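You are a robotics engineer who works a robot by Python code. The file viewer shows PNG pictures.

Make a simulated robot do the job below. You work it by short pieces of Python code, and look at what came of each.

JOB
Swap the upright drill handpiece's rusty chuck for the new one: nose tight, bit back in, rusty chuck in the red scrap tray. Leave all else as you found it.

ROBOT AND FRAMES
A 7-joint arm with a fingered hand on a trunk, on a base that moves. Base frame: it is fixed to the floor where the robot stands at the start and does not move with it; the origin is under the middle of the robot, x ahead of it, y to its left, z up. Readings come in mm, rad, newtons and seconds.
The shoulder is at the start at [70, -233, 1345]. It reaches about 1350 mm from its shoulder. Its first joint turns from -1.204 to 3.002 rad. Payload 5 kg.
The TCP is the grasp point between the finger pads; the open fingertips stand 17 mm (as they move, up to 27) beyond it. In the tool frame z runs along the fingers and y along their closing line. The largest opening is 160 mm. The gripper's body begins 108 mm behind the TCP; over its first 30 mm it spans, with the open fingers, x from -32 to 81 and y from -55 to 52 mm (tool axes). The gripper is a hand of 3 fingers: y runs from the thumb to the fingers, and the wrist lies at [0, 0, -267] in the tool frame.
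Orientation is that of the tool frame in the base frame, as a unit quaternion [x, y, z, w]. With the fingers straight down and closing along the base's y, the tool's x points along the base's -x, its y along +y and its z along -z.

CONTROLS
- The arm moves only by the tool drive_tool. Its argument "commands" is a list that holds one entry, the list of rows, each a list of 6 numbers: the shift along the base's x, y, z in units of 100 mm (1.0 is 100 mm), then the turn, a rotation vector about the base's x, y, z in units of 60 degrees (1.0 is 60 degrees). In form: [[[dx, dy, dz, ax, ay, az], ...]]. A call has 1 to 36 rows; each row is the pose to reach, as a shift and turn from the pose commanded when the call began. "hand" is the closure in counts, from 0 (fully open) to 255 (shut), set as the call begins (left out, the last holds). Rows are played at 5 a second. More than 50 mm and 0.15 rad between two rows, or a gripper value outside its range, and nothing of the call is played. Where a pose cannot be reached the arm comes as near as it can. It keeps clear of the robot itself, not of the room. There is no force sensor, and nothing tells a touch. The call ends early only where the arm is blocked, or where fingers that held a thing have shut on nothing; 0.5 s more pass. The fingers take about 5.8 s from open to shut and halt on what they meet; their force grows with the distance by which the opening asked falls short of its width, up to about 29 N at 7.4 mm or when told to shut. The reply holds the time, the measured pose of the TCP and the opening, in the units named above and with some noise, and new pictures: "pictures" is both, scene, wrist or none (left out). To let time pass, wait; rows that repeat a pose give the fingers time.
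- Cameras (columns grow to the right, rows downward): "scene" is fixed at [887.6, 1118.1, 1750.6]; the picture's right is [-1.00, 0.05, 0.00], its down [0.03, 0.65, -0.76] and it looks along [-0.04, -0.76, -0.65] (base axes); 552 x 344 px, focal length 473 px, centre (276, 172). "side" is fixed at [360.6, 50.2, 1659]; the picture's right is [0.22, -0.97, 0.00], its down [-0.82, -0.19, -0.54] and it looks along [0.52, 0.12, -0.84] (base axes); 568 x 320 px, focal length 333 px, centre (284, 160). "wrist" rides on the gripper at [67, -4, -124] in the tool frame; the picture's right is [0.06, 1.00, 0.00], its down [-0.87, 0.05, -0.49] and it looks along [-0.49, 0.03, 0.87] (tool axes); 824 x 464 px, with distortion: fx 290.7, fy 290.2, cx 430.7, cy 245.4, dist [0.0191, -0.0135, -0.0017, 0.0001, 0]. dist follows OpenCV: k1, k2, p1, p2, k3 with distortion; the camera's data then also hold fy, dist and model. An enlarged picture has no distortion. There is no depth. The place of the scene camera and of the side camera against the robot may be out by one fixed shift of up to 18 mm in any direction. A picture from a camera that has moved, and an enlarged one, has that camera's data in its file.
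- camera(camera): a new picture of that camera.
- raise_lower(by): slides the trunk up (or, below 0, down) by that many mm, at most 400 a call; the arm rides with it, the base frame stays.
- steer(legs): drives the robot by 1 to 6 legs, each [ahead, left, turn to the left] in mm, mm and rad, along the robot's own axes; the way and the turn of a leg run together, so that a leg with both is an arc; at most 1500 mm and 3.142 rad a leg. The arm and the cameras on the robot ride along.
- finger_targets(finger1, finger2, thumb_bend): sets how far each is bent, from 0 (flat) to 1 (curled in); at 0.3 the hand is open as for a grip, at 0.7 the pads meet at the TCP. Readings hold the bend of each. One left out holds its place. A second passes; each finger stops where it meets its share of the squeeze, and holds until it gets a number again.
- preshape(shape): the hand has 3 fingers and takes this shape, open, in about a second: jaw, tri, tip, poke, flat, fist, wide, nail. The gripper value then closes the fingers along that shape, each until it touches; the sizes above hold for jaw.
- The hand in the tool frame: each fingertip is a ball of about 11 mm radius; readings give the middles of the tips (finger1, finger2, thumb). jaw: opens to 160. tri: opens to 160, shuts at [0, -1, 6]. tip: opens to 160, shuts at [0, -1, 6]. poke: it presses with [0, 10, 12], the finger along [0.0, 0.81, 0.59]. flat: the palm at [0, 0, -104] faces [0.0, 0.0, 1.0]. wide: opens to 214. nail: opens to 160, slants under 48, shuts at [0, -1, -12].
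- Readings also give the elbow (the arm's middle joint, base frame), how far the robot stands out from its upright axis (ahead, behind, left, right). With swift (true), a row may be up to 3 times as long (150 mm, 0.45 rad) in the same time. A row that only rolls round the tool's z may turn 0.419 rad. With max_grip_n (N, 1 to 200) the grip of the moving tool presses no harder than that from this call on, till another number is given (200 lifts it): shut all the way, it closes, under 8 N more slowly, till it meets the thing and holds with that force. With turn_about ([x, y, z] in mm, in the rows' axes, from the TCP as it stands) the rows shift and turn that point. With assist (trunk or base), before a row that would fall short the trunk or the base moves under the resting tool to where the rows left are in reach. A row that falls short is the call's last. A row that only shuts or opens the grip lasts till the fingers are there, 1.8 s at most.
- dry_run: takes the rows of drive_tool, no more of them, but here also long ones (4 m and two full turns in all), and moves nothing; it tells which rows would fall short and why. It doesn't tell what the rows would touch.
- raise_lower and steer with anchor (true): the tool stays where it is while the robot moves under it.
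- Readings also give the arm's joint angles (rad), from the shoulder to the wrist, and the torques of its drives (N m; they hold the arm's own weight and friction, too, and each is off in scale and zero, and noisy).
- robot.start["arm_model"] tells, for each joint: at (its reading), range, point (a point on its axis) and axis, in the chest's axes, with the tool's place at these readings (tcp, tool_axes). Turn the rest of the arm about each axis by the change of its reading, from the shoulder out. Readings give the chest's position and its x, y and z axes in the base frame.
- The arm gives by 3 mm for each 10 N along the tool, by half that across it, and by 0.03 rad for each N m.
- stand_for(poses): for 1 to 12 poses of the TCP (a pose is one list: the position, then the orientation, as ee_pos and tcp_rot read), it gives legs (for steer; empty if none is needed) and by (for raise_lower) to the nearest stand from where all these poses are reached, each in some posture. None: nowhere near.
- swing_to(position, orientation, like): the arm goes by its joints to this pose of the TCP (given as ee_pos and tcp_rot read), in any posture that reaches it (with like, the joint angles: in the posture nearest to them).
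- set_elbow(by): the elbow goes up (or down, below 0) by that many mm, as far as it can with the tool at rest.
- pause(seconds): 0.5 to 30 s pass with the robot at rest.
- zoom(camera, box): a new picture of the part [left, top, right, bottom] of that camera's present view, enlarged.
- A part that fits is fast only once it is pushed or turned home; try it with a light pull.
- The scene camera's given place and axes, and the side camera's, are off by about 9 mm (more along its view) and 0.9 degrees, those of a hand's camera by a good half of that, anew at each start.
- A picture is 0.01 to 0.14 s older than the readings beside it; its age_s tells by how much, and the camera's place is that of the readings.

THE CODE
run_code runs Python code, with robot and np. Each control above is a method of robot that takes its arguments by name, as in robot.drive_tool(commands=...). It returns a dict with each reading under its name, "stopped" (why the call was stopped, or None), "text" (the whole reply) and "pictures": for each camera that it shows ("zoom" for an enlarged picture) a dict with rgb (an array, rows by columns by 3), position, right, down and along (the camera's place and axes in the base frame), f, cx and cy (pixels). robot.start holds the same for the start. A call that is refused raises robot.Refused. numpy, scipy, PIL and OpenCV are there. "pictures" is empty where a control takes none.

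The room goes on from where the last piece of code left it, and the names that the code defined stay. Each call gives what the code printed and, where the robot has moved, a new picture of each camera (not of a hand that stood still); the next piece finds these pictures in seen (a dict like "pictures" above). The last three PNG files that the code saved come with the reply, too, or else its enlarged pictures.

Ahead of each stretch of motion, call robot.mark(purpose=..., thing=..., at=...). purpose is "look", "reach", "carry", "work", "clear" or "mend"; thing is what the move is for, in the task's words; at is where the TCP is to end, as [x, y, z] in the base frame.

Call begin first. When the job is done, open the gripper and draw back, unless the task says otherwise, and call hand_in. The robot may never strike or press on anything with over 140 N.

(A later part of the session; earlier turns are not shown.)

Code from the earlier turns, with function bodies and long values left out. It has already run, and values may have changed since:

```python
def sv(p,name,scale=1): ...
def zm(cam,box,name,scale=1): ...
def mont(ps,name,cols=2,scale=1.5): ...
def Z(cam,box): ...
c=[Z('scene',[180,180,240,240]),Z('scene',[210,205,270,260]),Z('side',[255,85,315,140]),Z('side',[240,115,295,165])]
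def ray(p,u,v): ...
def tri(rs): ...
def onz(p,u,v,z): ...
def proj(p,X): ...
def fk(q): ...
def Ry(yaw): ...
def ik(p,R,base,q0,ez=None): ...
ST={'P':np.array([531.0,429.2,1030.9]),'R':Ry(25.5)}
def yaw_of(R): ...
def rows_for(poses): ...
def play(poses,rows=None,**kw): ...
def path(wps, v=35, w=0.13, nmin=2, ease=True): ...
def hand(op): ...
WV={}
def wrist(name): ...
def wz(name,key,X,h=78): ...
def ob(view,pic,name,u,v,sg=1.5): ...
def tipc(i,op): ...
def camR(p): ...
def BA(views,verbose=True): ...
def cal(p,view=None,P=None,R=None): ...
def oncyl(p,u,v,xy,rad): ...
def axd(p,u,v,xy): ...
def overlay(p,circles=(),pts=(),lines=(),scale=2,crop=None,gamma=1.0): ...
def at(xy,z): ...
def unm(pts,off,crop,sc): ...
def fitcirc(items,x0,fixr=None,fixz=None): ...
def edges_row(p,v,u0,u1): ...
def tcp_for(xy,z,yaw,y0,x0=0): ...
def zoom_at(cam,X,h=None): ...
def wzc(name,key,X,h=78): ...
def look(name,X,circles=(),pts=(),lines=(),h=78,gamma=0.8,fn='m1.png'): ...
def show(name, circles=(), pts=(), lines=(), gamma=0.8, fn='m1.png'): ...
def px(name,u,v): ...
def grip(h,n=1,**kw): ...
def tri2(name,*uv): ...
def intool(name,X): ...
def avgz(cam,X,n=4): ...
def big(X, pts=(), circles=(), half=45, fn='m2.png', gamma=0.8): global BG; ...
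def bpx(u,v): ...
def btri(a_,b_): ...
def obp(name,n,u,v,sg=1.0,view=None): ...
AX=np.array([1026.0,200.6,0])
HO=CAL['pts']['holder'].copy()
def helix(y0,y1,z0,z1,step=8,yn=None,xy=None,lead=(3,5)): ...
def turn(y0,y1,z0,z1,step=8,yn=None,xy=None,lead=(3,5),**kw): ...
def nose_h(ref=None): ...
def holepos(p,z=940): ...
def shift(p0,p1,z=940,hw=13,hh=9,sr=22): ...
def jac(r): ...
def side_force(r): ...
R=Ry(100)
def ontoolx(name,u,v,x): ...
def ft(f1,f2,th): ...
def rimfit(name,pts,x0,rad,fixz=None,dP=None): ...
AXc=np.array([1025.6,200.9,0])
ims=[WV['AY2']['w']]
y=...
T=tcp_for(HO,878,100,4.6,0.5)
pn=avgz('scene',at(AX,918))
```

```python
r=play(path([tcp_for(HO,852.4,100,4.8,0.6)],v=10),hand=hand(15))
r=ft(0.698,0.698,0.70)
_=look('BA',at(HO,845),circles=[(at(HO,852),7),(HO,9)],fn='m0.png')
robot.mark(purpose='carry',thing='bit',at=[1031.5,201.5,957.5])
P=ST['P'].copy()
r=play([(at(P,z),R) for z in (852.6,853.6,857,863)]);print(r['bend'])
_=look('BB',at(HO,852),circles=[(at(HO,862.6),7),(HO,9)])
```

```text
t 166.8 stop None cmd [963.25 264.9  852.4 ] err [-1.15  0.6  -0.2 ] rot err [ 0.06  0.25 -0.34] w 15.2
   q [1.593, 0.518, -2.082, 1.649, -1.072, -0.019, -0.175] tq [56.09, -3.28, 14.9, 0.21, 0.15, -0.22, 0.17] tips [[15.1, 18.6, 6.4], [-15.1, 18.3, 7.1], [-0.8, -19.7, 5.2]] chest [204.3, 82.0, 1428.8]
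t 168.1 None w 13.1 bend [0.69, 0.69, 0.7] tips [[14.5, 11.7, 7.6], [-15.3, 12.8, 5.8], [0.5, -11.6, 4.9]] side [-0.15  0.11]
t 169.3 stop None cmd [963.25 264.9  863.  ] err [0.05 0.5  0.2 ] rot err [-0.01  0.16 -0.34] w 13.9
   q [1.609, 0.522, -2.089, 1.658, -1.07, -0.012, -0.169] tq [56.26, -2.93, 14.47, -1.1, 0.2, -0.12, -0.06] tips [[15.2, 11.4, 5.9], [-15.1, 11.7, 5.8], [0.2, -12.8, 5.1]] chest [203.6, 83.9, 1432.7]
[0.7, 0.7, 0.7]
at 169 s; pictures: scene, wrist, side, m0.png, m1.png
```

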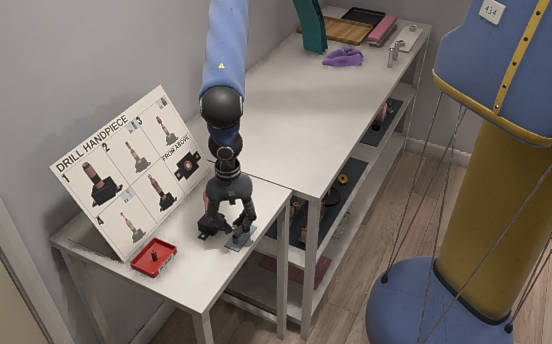

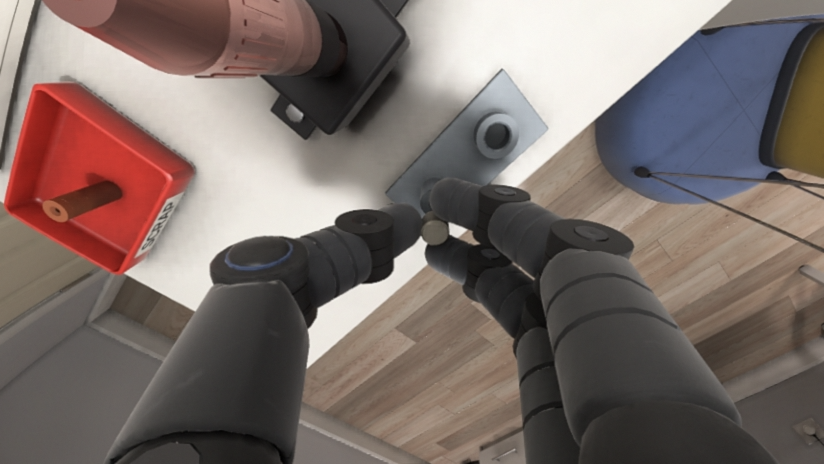

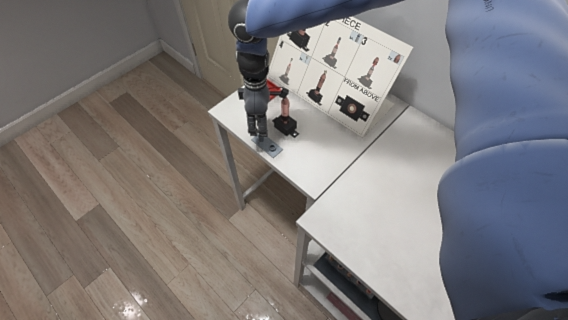

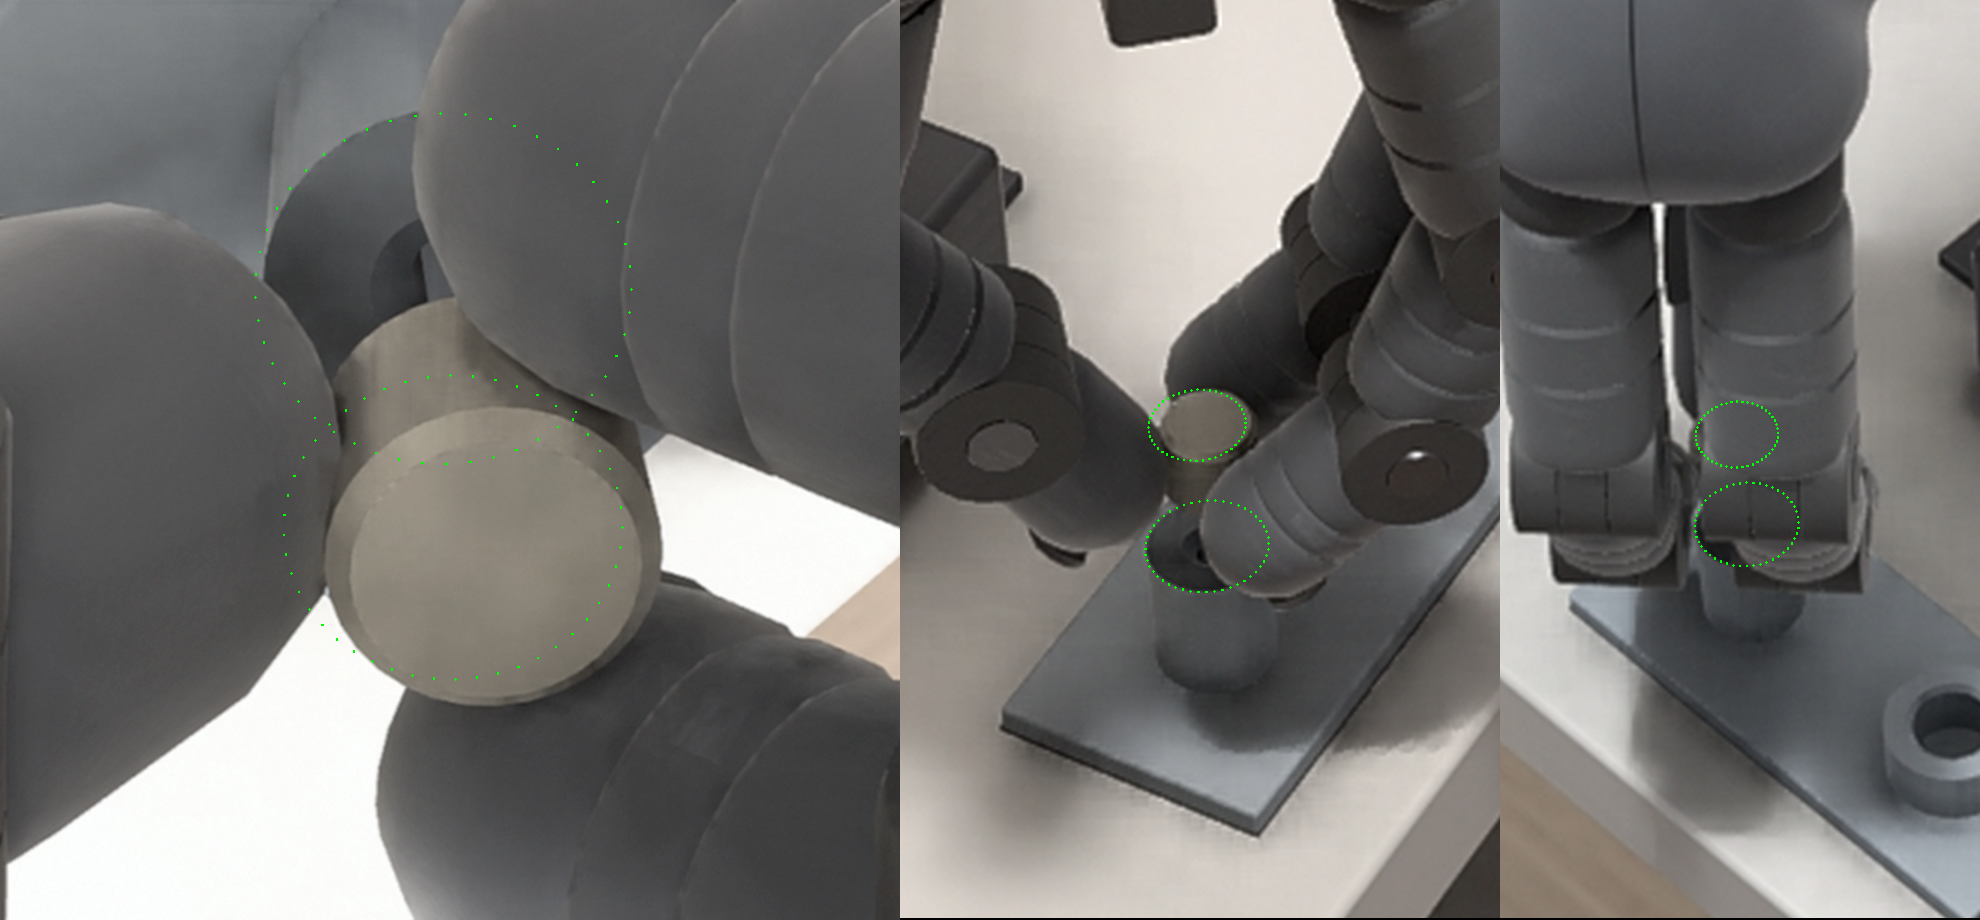

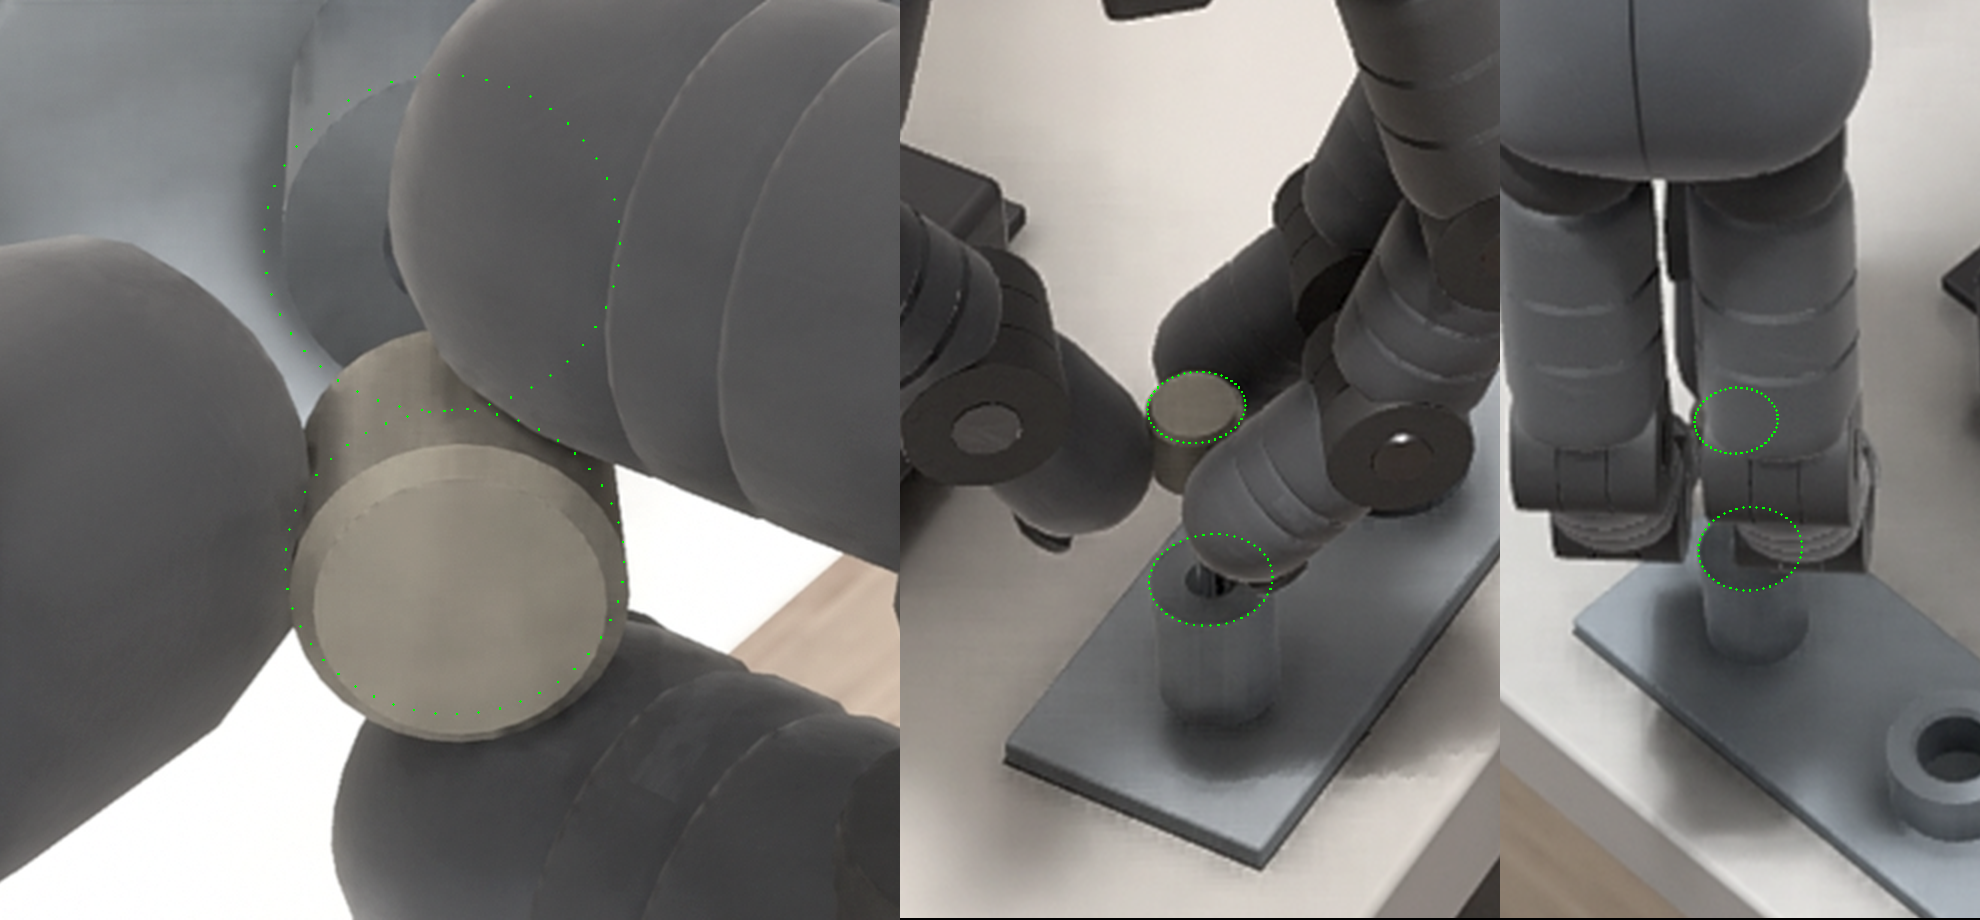

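```python
T=tcp_for(AX,993,100,4.3,-0.3)
r=play(path([(at(P,900),R),((968,261,955),R),((992,238,1000),R),((1023,207,1006),R),T],v=20))
_=look('BC',at(AX,968),circles=[(at(AX,993),7),(at(AX,940),6.5)],pts=[at(AX,z) for z in (946,956,966)])
big(at(AX,948),pts=[at(AX,z) for z in (940,946,956)])
```

```text
t 172.2 stop None cmd [1030.29  201.05  993.  ] err [-0.19 -0.35  1.1 ] rot err [ 0.06  0.25 -0.34] w 13.8
   q [1.782, 0.649, -2.061, 1.679, -1.194, 0.126, -0.283] tq [55.35, -6.67, 15.48, -2.54, 0.33, -0.3, 0.09] tips [[15.2, 11.4, 5.9], [-15.1, 11.7, 5.8], [0.2, -12.8, 5.1]] chest [204.9, 82.1, 1428.3]
at 172 s; pictures: scene, wrist, side, m1.png, m2.png
```

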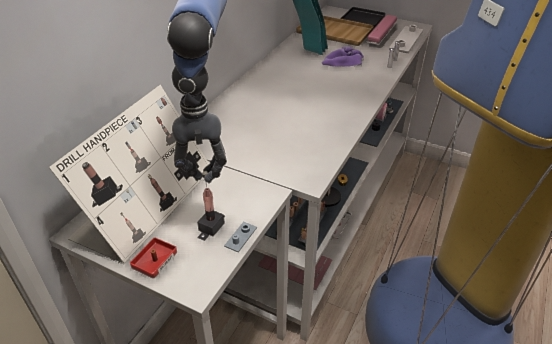

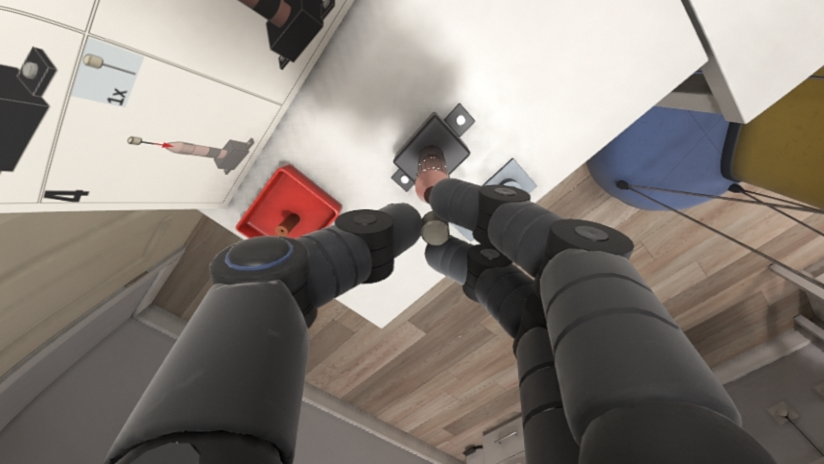

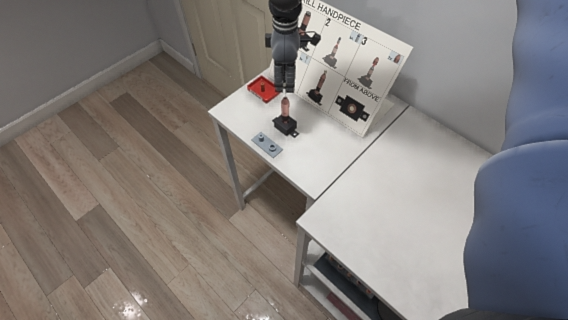

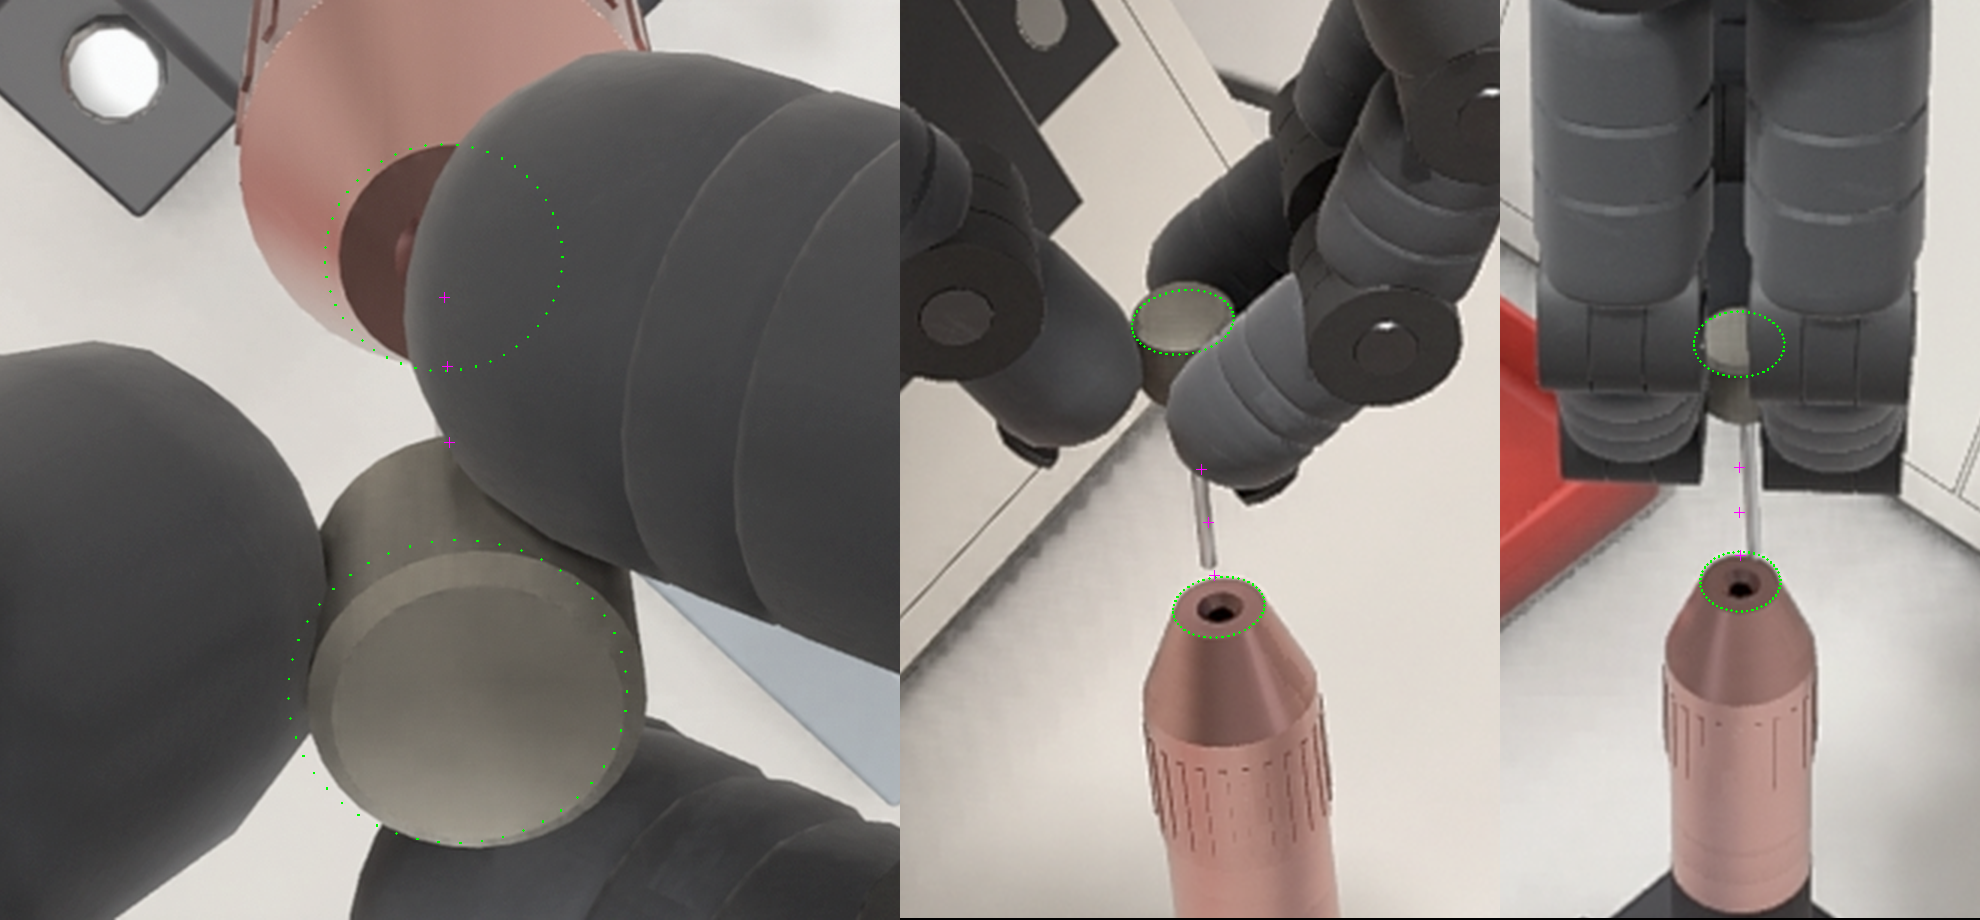

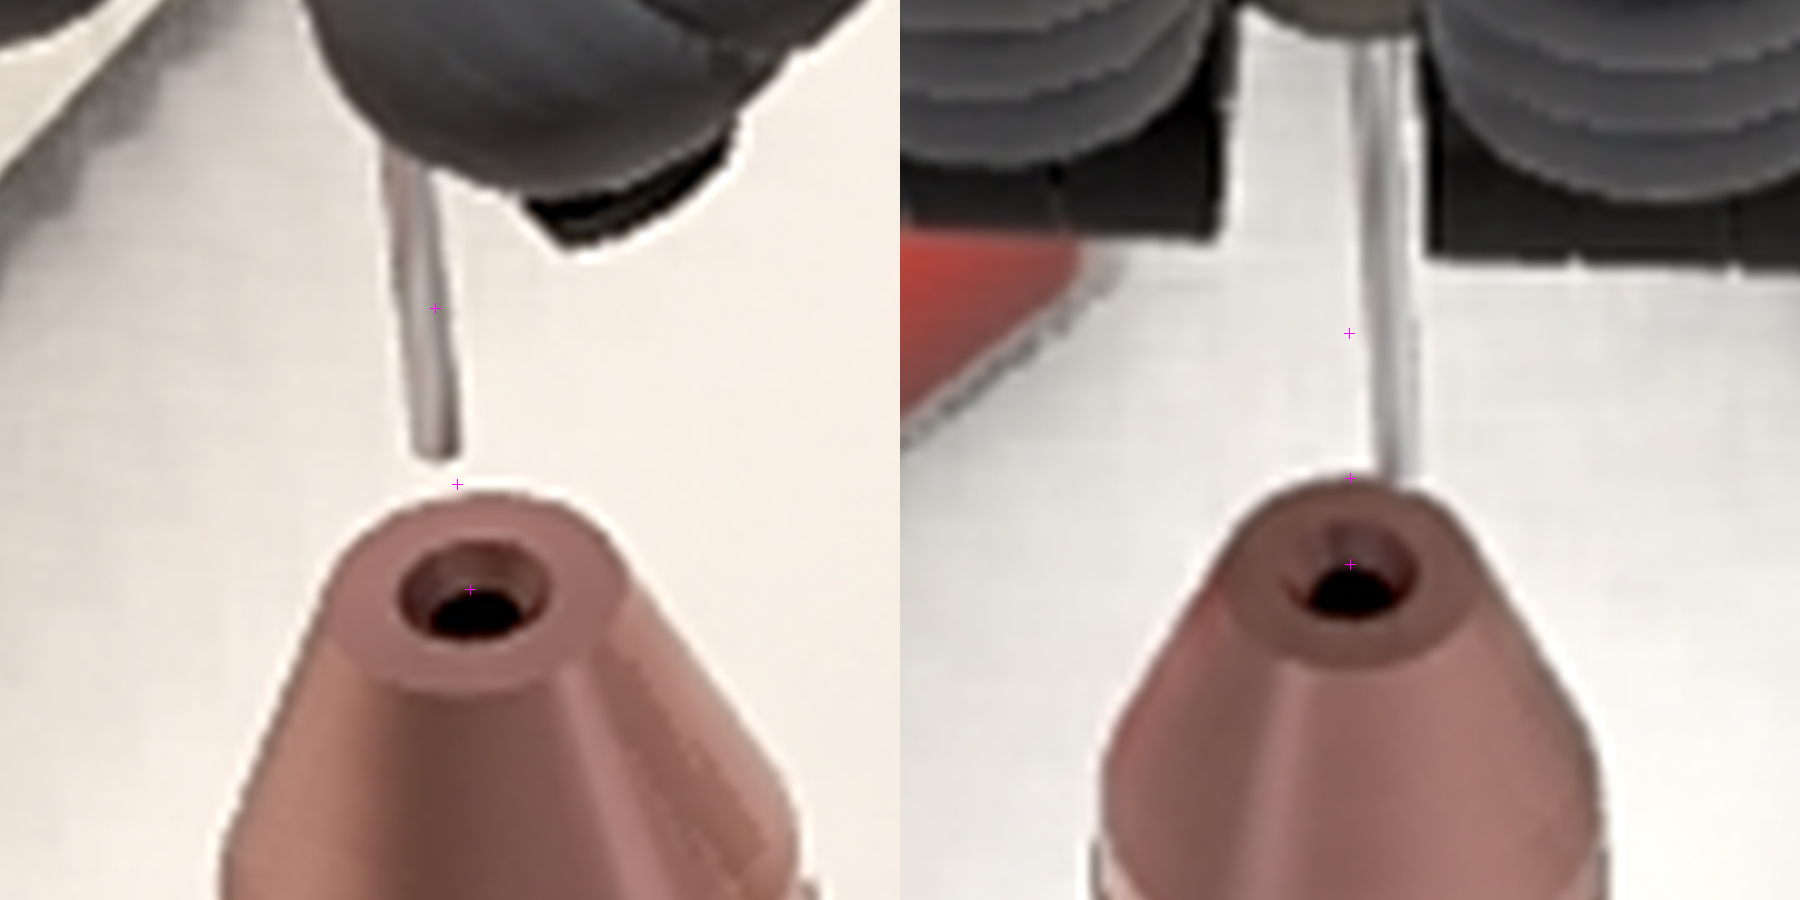

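```python
tip,e=btri((437,448),(1398,478));ho,e2=btri((475,591),(1351,569));tp,e3=tri2('BC',(1184,314),(1738,338));print(tip,e,ho,e2,tp,e3)
P0=ST['P'][:2]+(ho-tip)[:2]+[0.1,-0.2];P1=ST['P'][:2]+(ho-tp)[:2]+[0.5,0];print(P0,P1)
def Pz(z): return at(P0+(P1-P0)*np.clip((984-z)/26,0,1)*0.9,z)
r=play([(Pz(z),R) for z in (992,989.5,986.5,983.5,980)])
_=look('BD',at(AX,960),circles=[(at(AX,980),7),(at(AX,940),6.5)],pts=[at(AX,z) for z in (946,956)])
```

```text
[1026.85  198.32  945.93] [0.21, 0.21] [1025.84  200.56  939.86] [0.01, 0.01] [1025.67  200.71  994.57] [0.02, 0.02]
[1029.37  203.09] [1030.95  200.9 ]
t 173.5 stop None cmd [1029.59  202.79  980.  ] err [1.11 1.71 0.8 ] rot err [ 0.06  0.25 -0.34] w 13.8
   q [1.772, 0.641, -2.077, 1.672, -1.173, 0.119, -0.281] tq [55.64, -6.17, 14.98, -1.81, 0.17, -0.22, 0.19] tips [[15.2, 11.4, 5.9], [-15.1, 11.7, 5.8], [0.2, -12.8, 5.1]] chest [205.0, 82.0, 1428.7]
at 174 s; pictures: scene, wrist, side, m1.png
```

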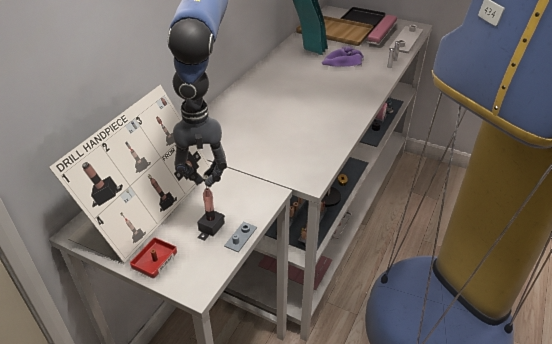

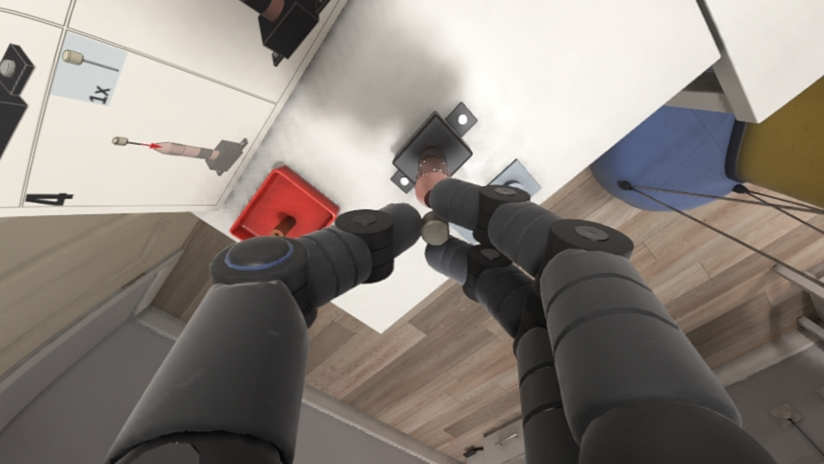

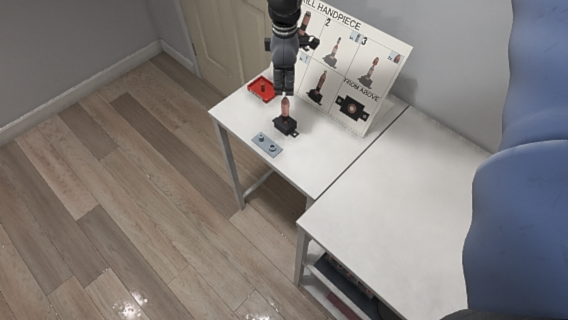

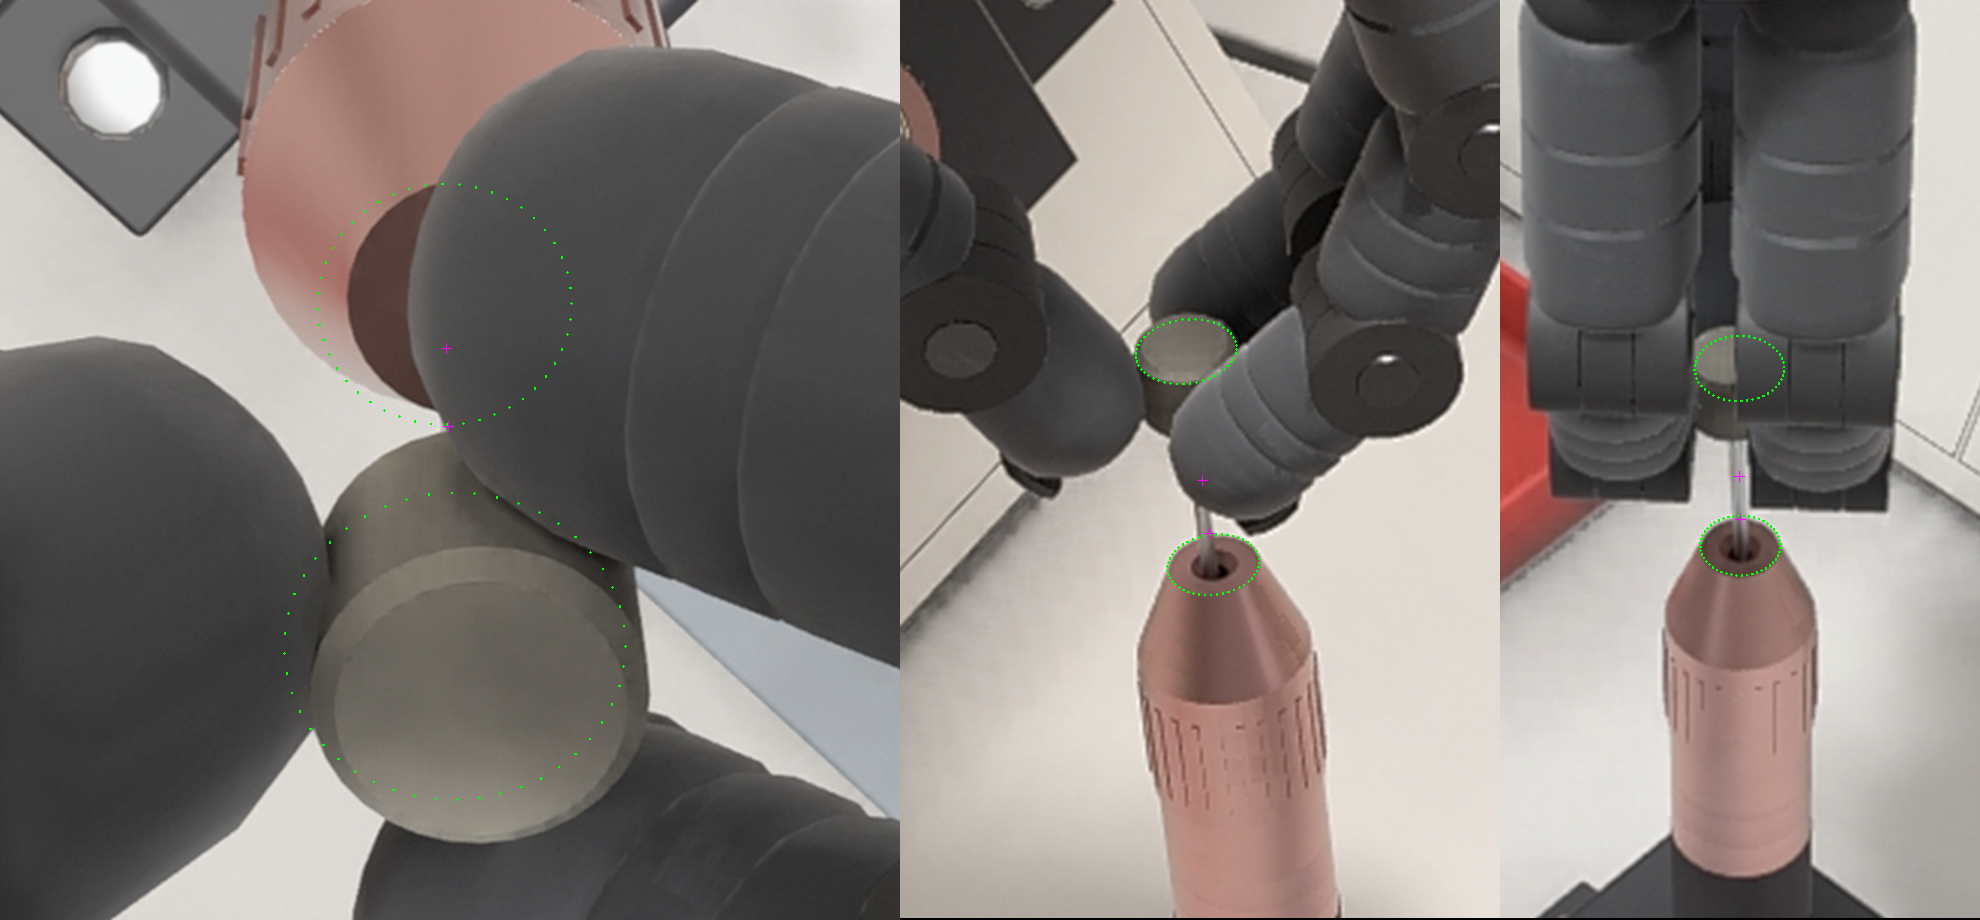

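```python
r=play([(Pz(z)+[-0.8,0,0],R) for z in (977,973.5,970.5,967.5,964,960.5,958,956.3)]);print(side_force(r))
_=look('BE',at(AX,950),circles=[(at(AX,957.6),7),(at(AX,940),6.5)])
```

```text
t 175.4 stop None cmd [1029.99  201.12  956.3 ] err [-0.89  0.88  0.1 ] rot err [ 0.06  0.25 -0.34] w 13.8
   q [1.74, 0.639, -2.08, 1.662, -1.152, 0.096, -0.288] tq [54.69, -5.2, 14.15, -2.09, -0.03, -0.04, 0.09] tips [[15.2, 11.4, 5.9], [-15.1, 11.7, 5.8], [0.2, -12.8, 5.1]] chest [204.7, 82.2, 1428.7]
[-0.21 -0.51]
at 175 s; pictures: scene, wrist, side, m1.png
```

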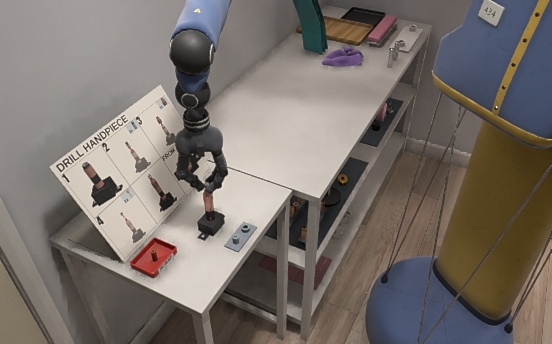

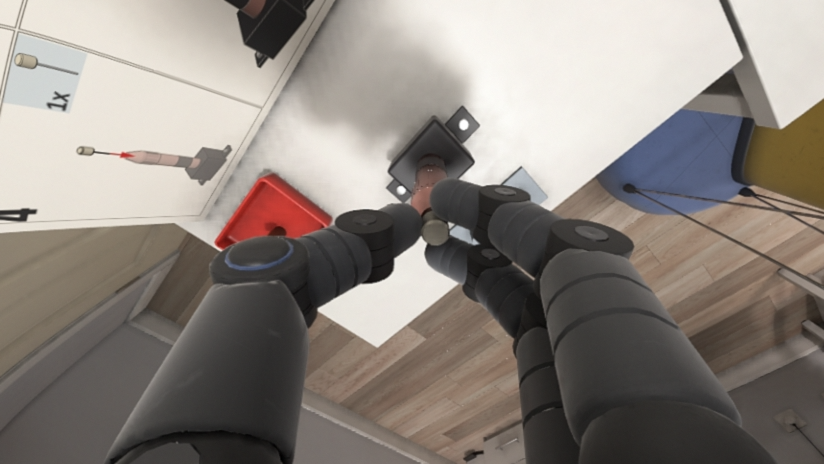

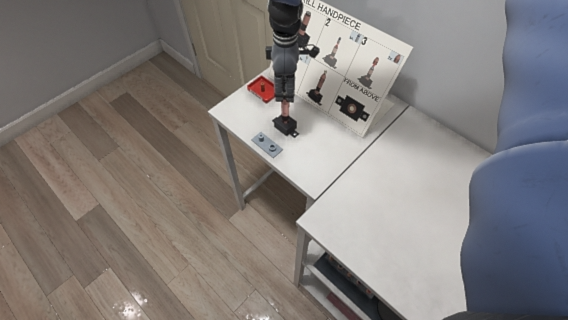

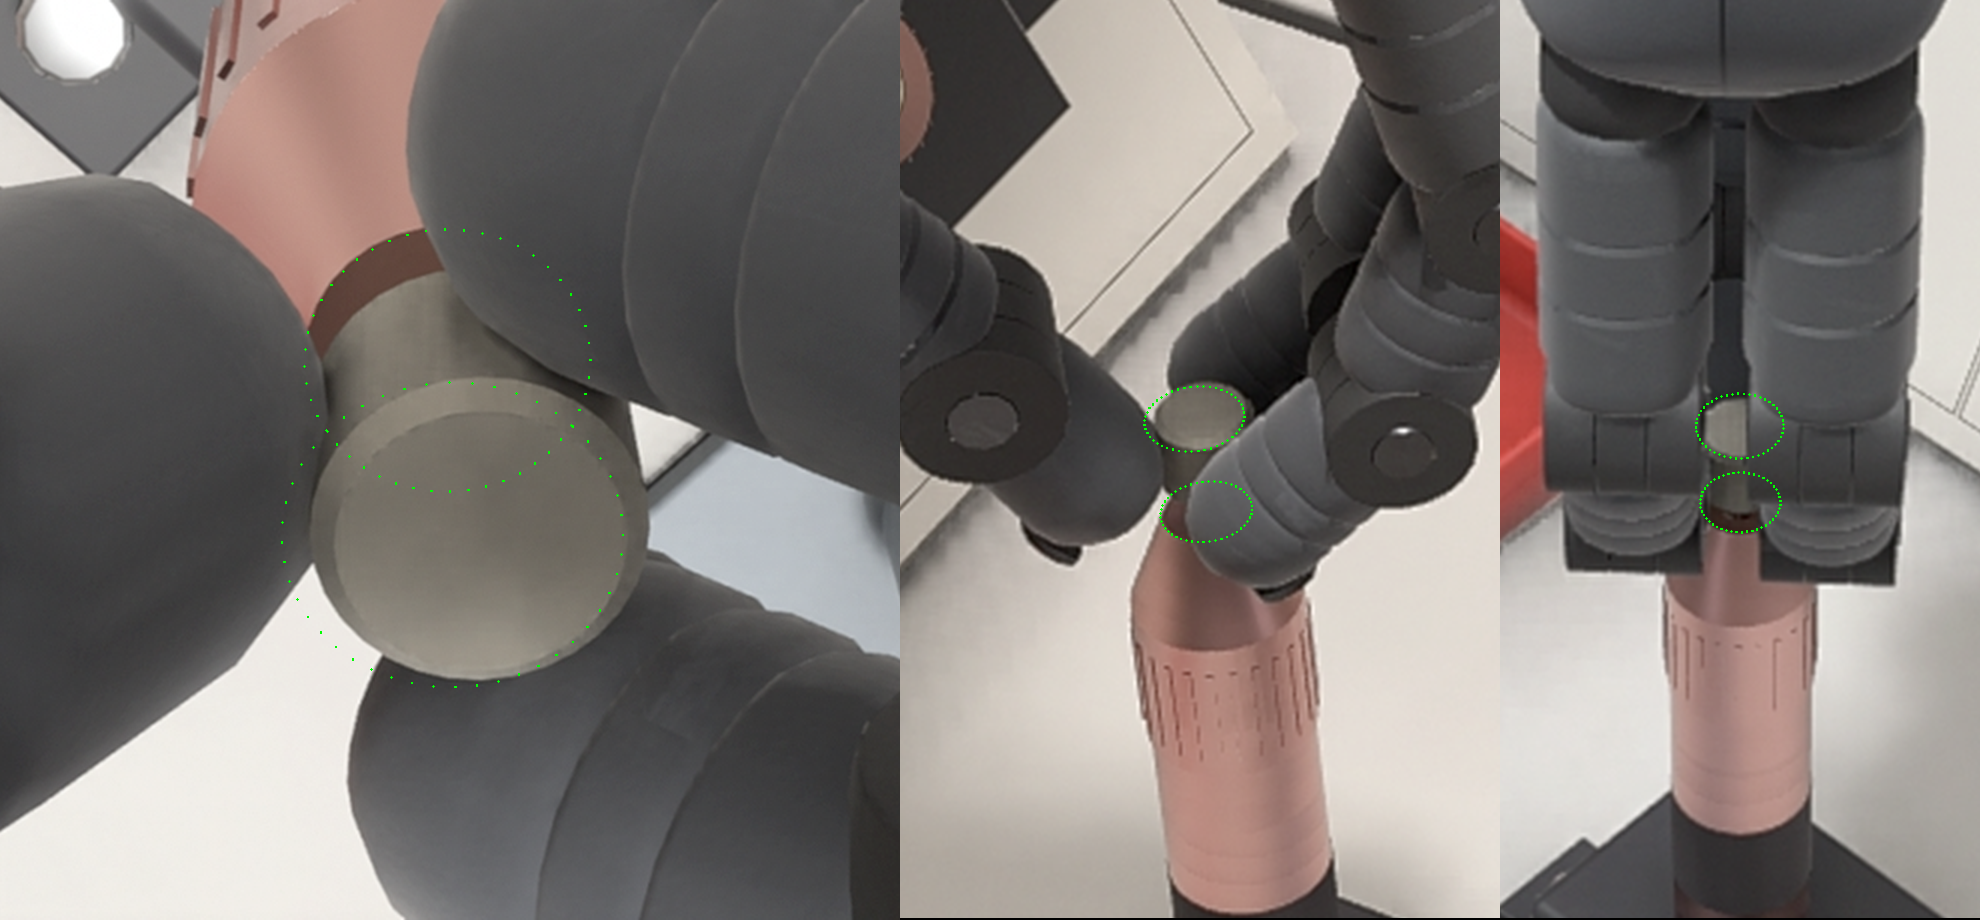

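```python
robot.mark(purpose='work',thing='bit',at=[1030.5,201.1,954.8])
r=play([(ST['P']+[0.6,0,-1.5],R)])
_=look('BF',at(AX,950),circles=[(at(AX,957.6),7),(at(AX,940),6.5)],fn='m0.png')
robot.mark(purpose='clear',thing='bit',at=[900,190,1050])
r=grip(hand(22))
_=look('BG',at(AX,950),circles=[(at(AX,957.6),7),(at(AX,940),6.5)])
```

```text
t 176.2 stop None cmd [1030.59  201.12  954.8 ] err [0.11 0.58 1.  ] rot err [ 0.06  0.25 -0.34] w 13.8
   q [1.738, 0.639, -2.08, 1.658, -1.152, 0.096, -0.291] tq [53.84, -4.21, 15.24, -2.05, 0.36, -0.06, 0.19] tips [[15.2, 11.4, 5.9], [-15.1, 11.7, 5.8], [0.2, -12.8, 5.1]] chest [204.7, 82.2, 1428.7]
t 177.4 stop None cmd [1030.59  201.12  954.8 ] err [0.11 0.58 0.6 ] rot err [ 0.06  0.25 -0.34] w 21.4
   q [1.738, 0.639, -2.08, 1.658, -1.15, 0.096, -0.29] tq [55.51, -4.8, 15.18, -1.79, 0.1, -0.13, 0.06] tips [[14.5, 21.7, 6.7], [-14.8, 20.9, 6.6], [-0.2, -22.8, 5.4]] chest [204.8, 82.2, 1428.7]
at 177 s; pictures: scene, wrist, side, m0.png, m1.png
```

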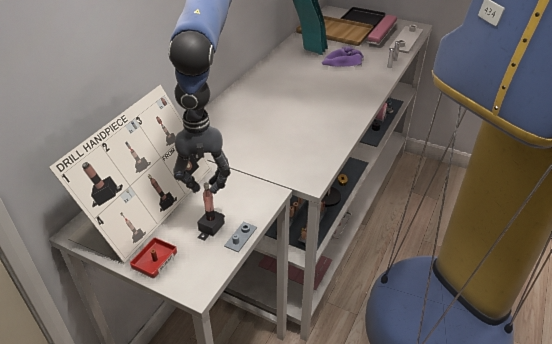

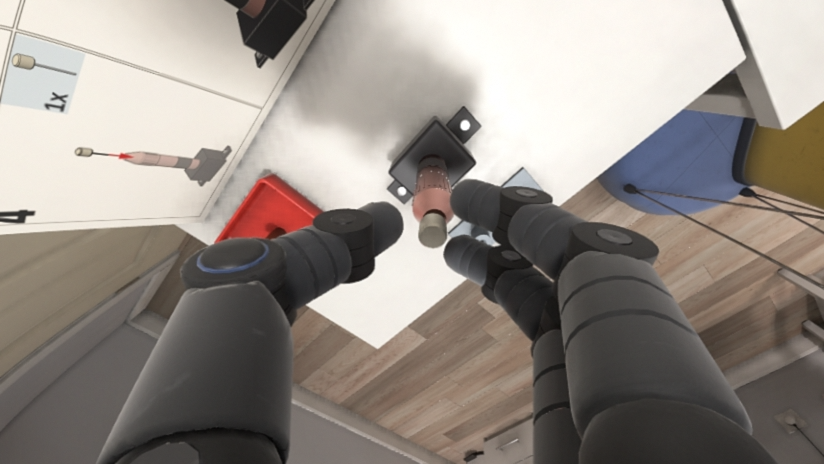

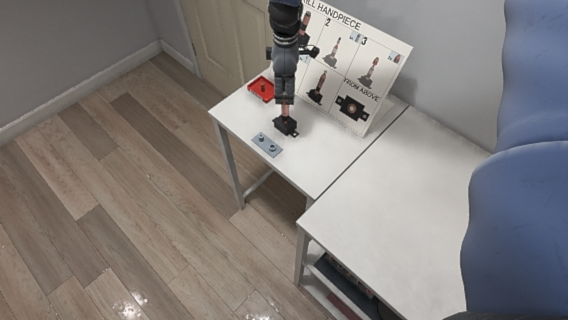

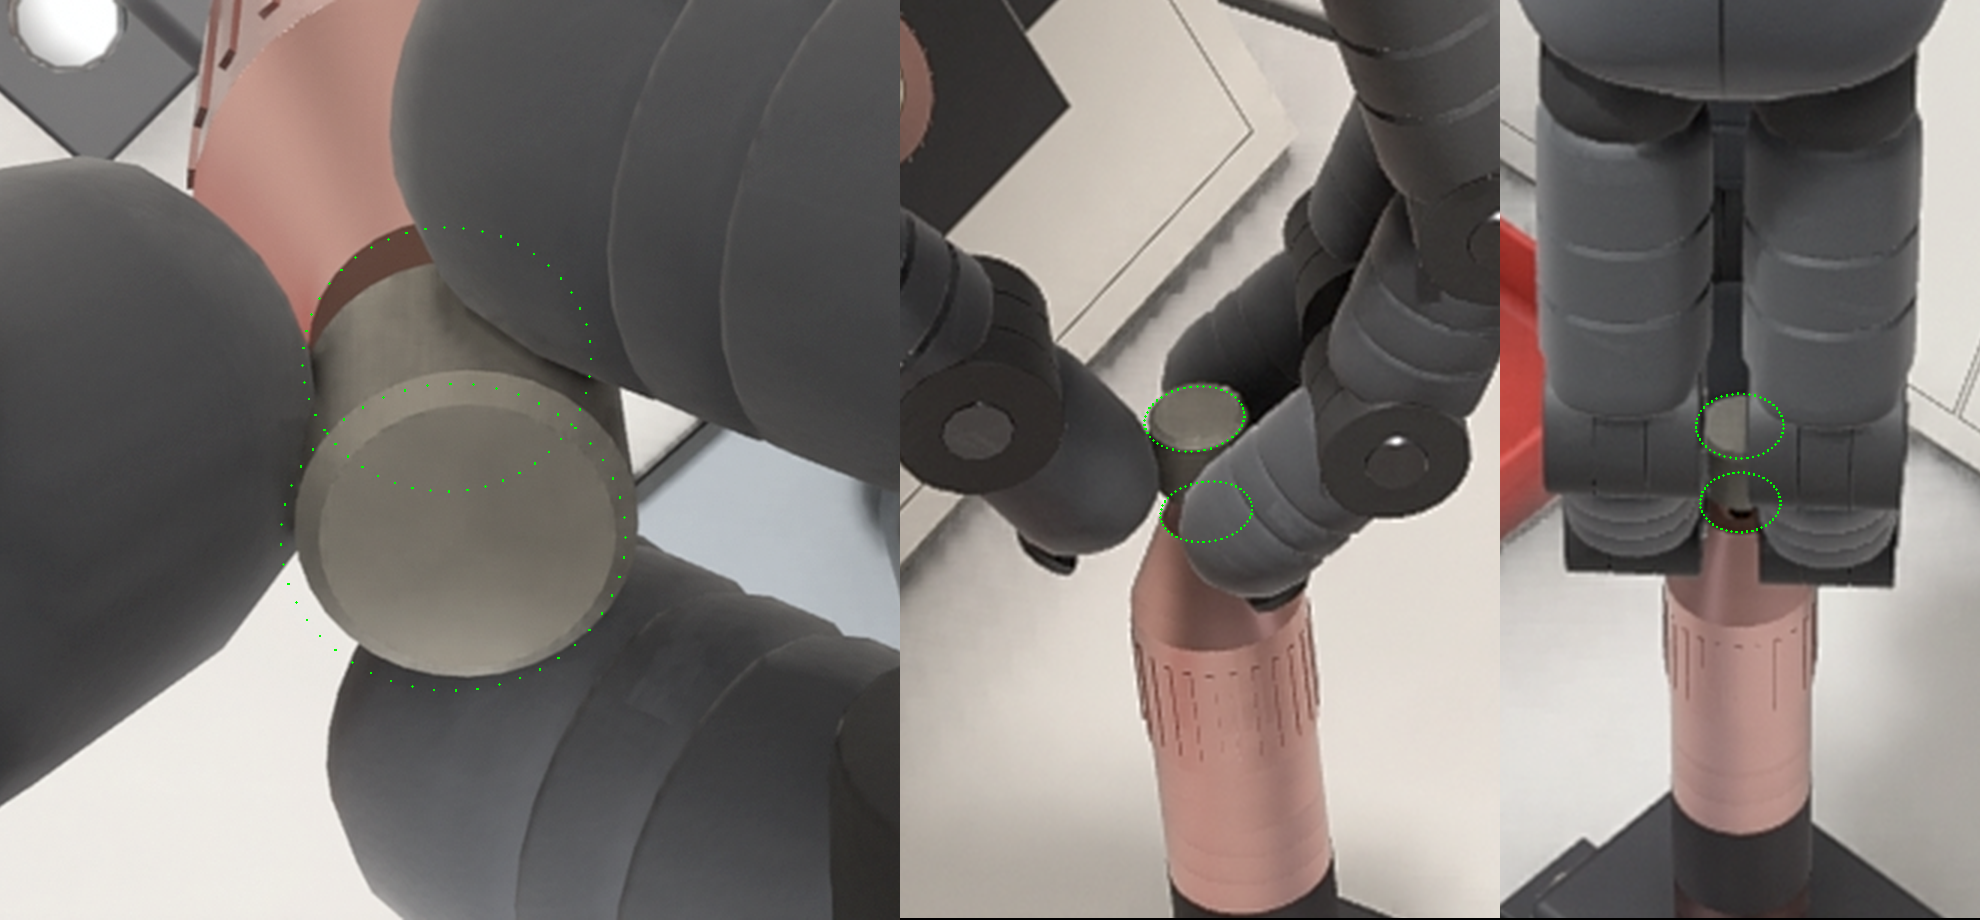

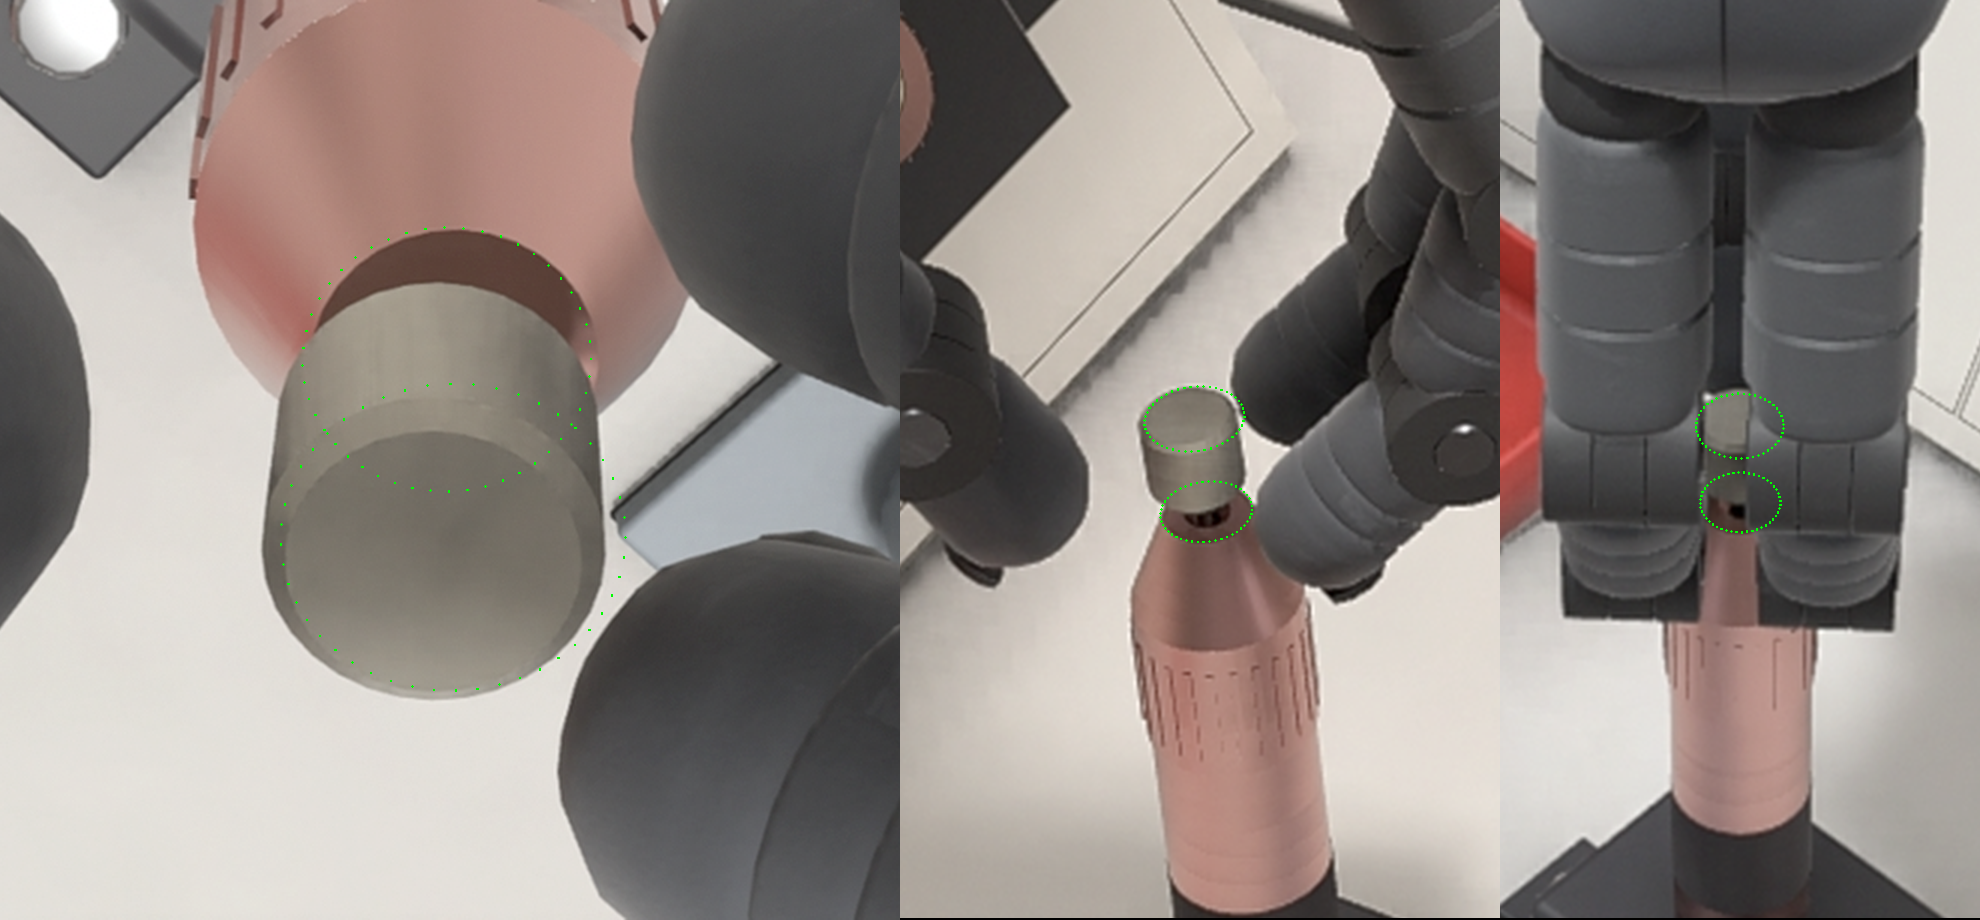

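```python
robot.mark(purpose='clear',thing='bit',at=[880,90,1060])
r=play(path([(at(ST['P'],995),R),((1000,178,1035),R),((880,90,1060),R)],v=20),hand=hand(90))
e0=Z('scene',[180,180,240,240]);e1=Z('side',[255,85,315,140]);e2=Z('scene',[110,165,280,285])
mont([c[0],e0,c[2],e1],'m1.png',scale=1.5);sv(e2,'m2.png',2)
print(shift(WV['J']['scene'],zoom_at('scene',at(AX,975)),z=918,hw=30,hh=22,sr=8))
```

```text
t 180.5 stop None cmd [ 880.   90. 1060.] err [ 0.4  0.1 -0.3] rot err [ 0.25 -0.06 -0.34] w 90.0
   q [1.929, 0.89, -2.061, 2.169, -1.276, 0.063, -0.061] tq [41.15, -10.45, 14.87, -1.71, 0.08, -0.08, 0.2] tips [[15.7, 55.3, 6.9], [-14.7, 54.7, 6.9], [-0.6, -56.1, 4.6]] chest [205.1, 81.1, 1428.6]
rise -0.07 mm, lateral -0.14 px, score 0.95
at 181 s; pictures: scene, wrist, side, m1.png, m2.png
```

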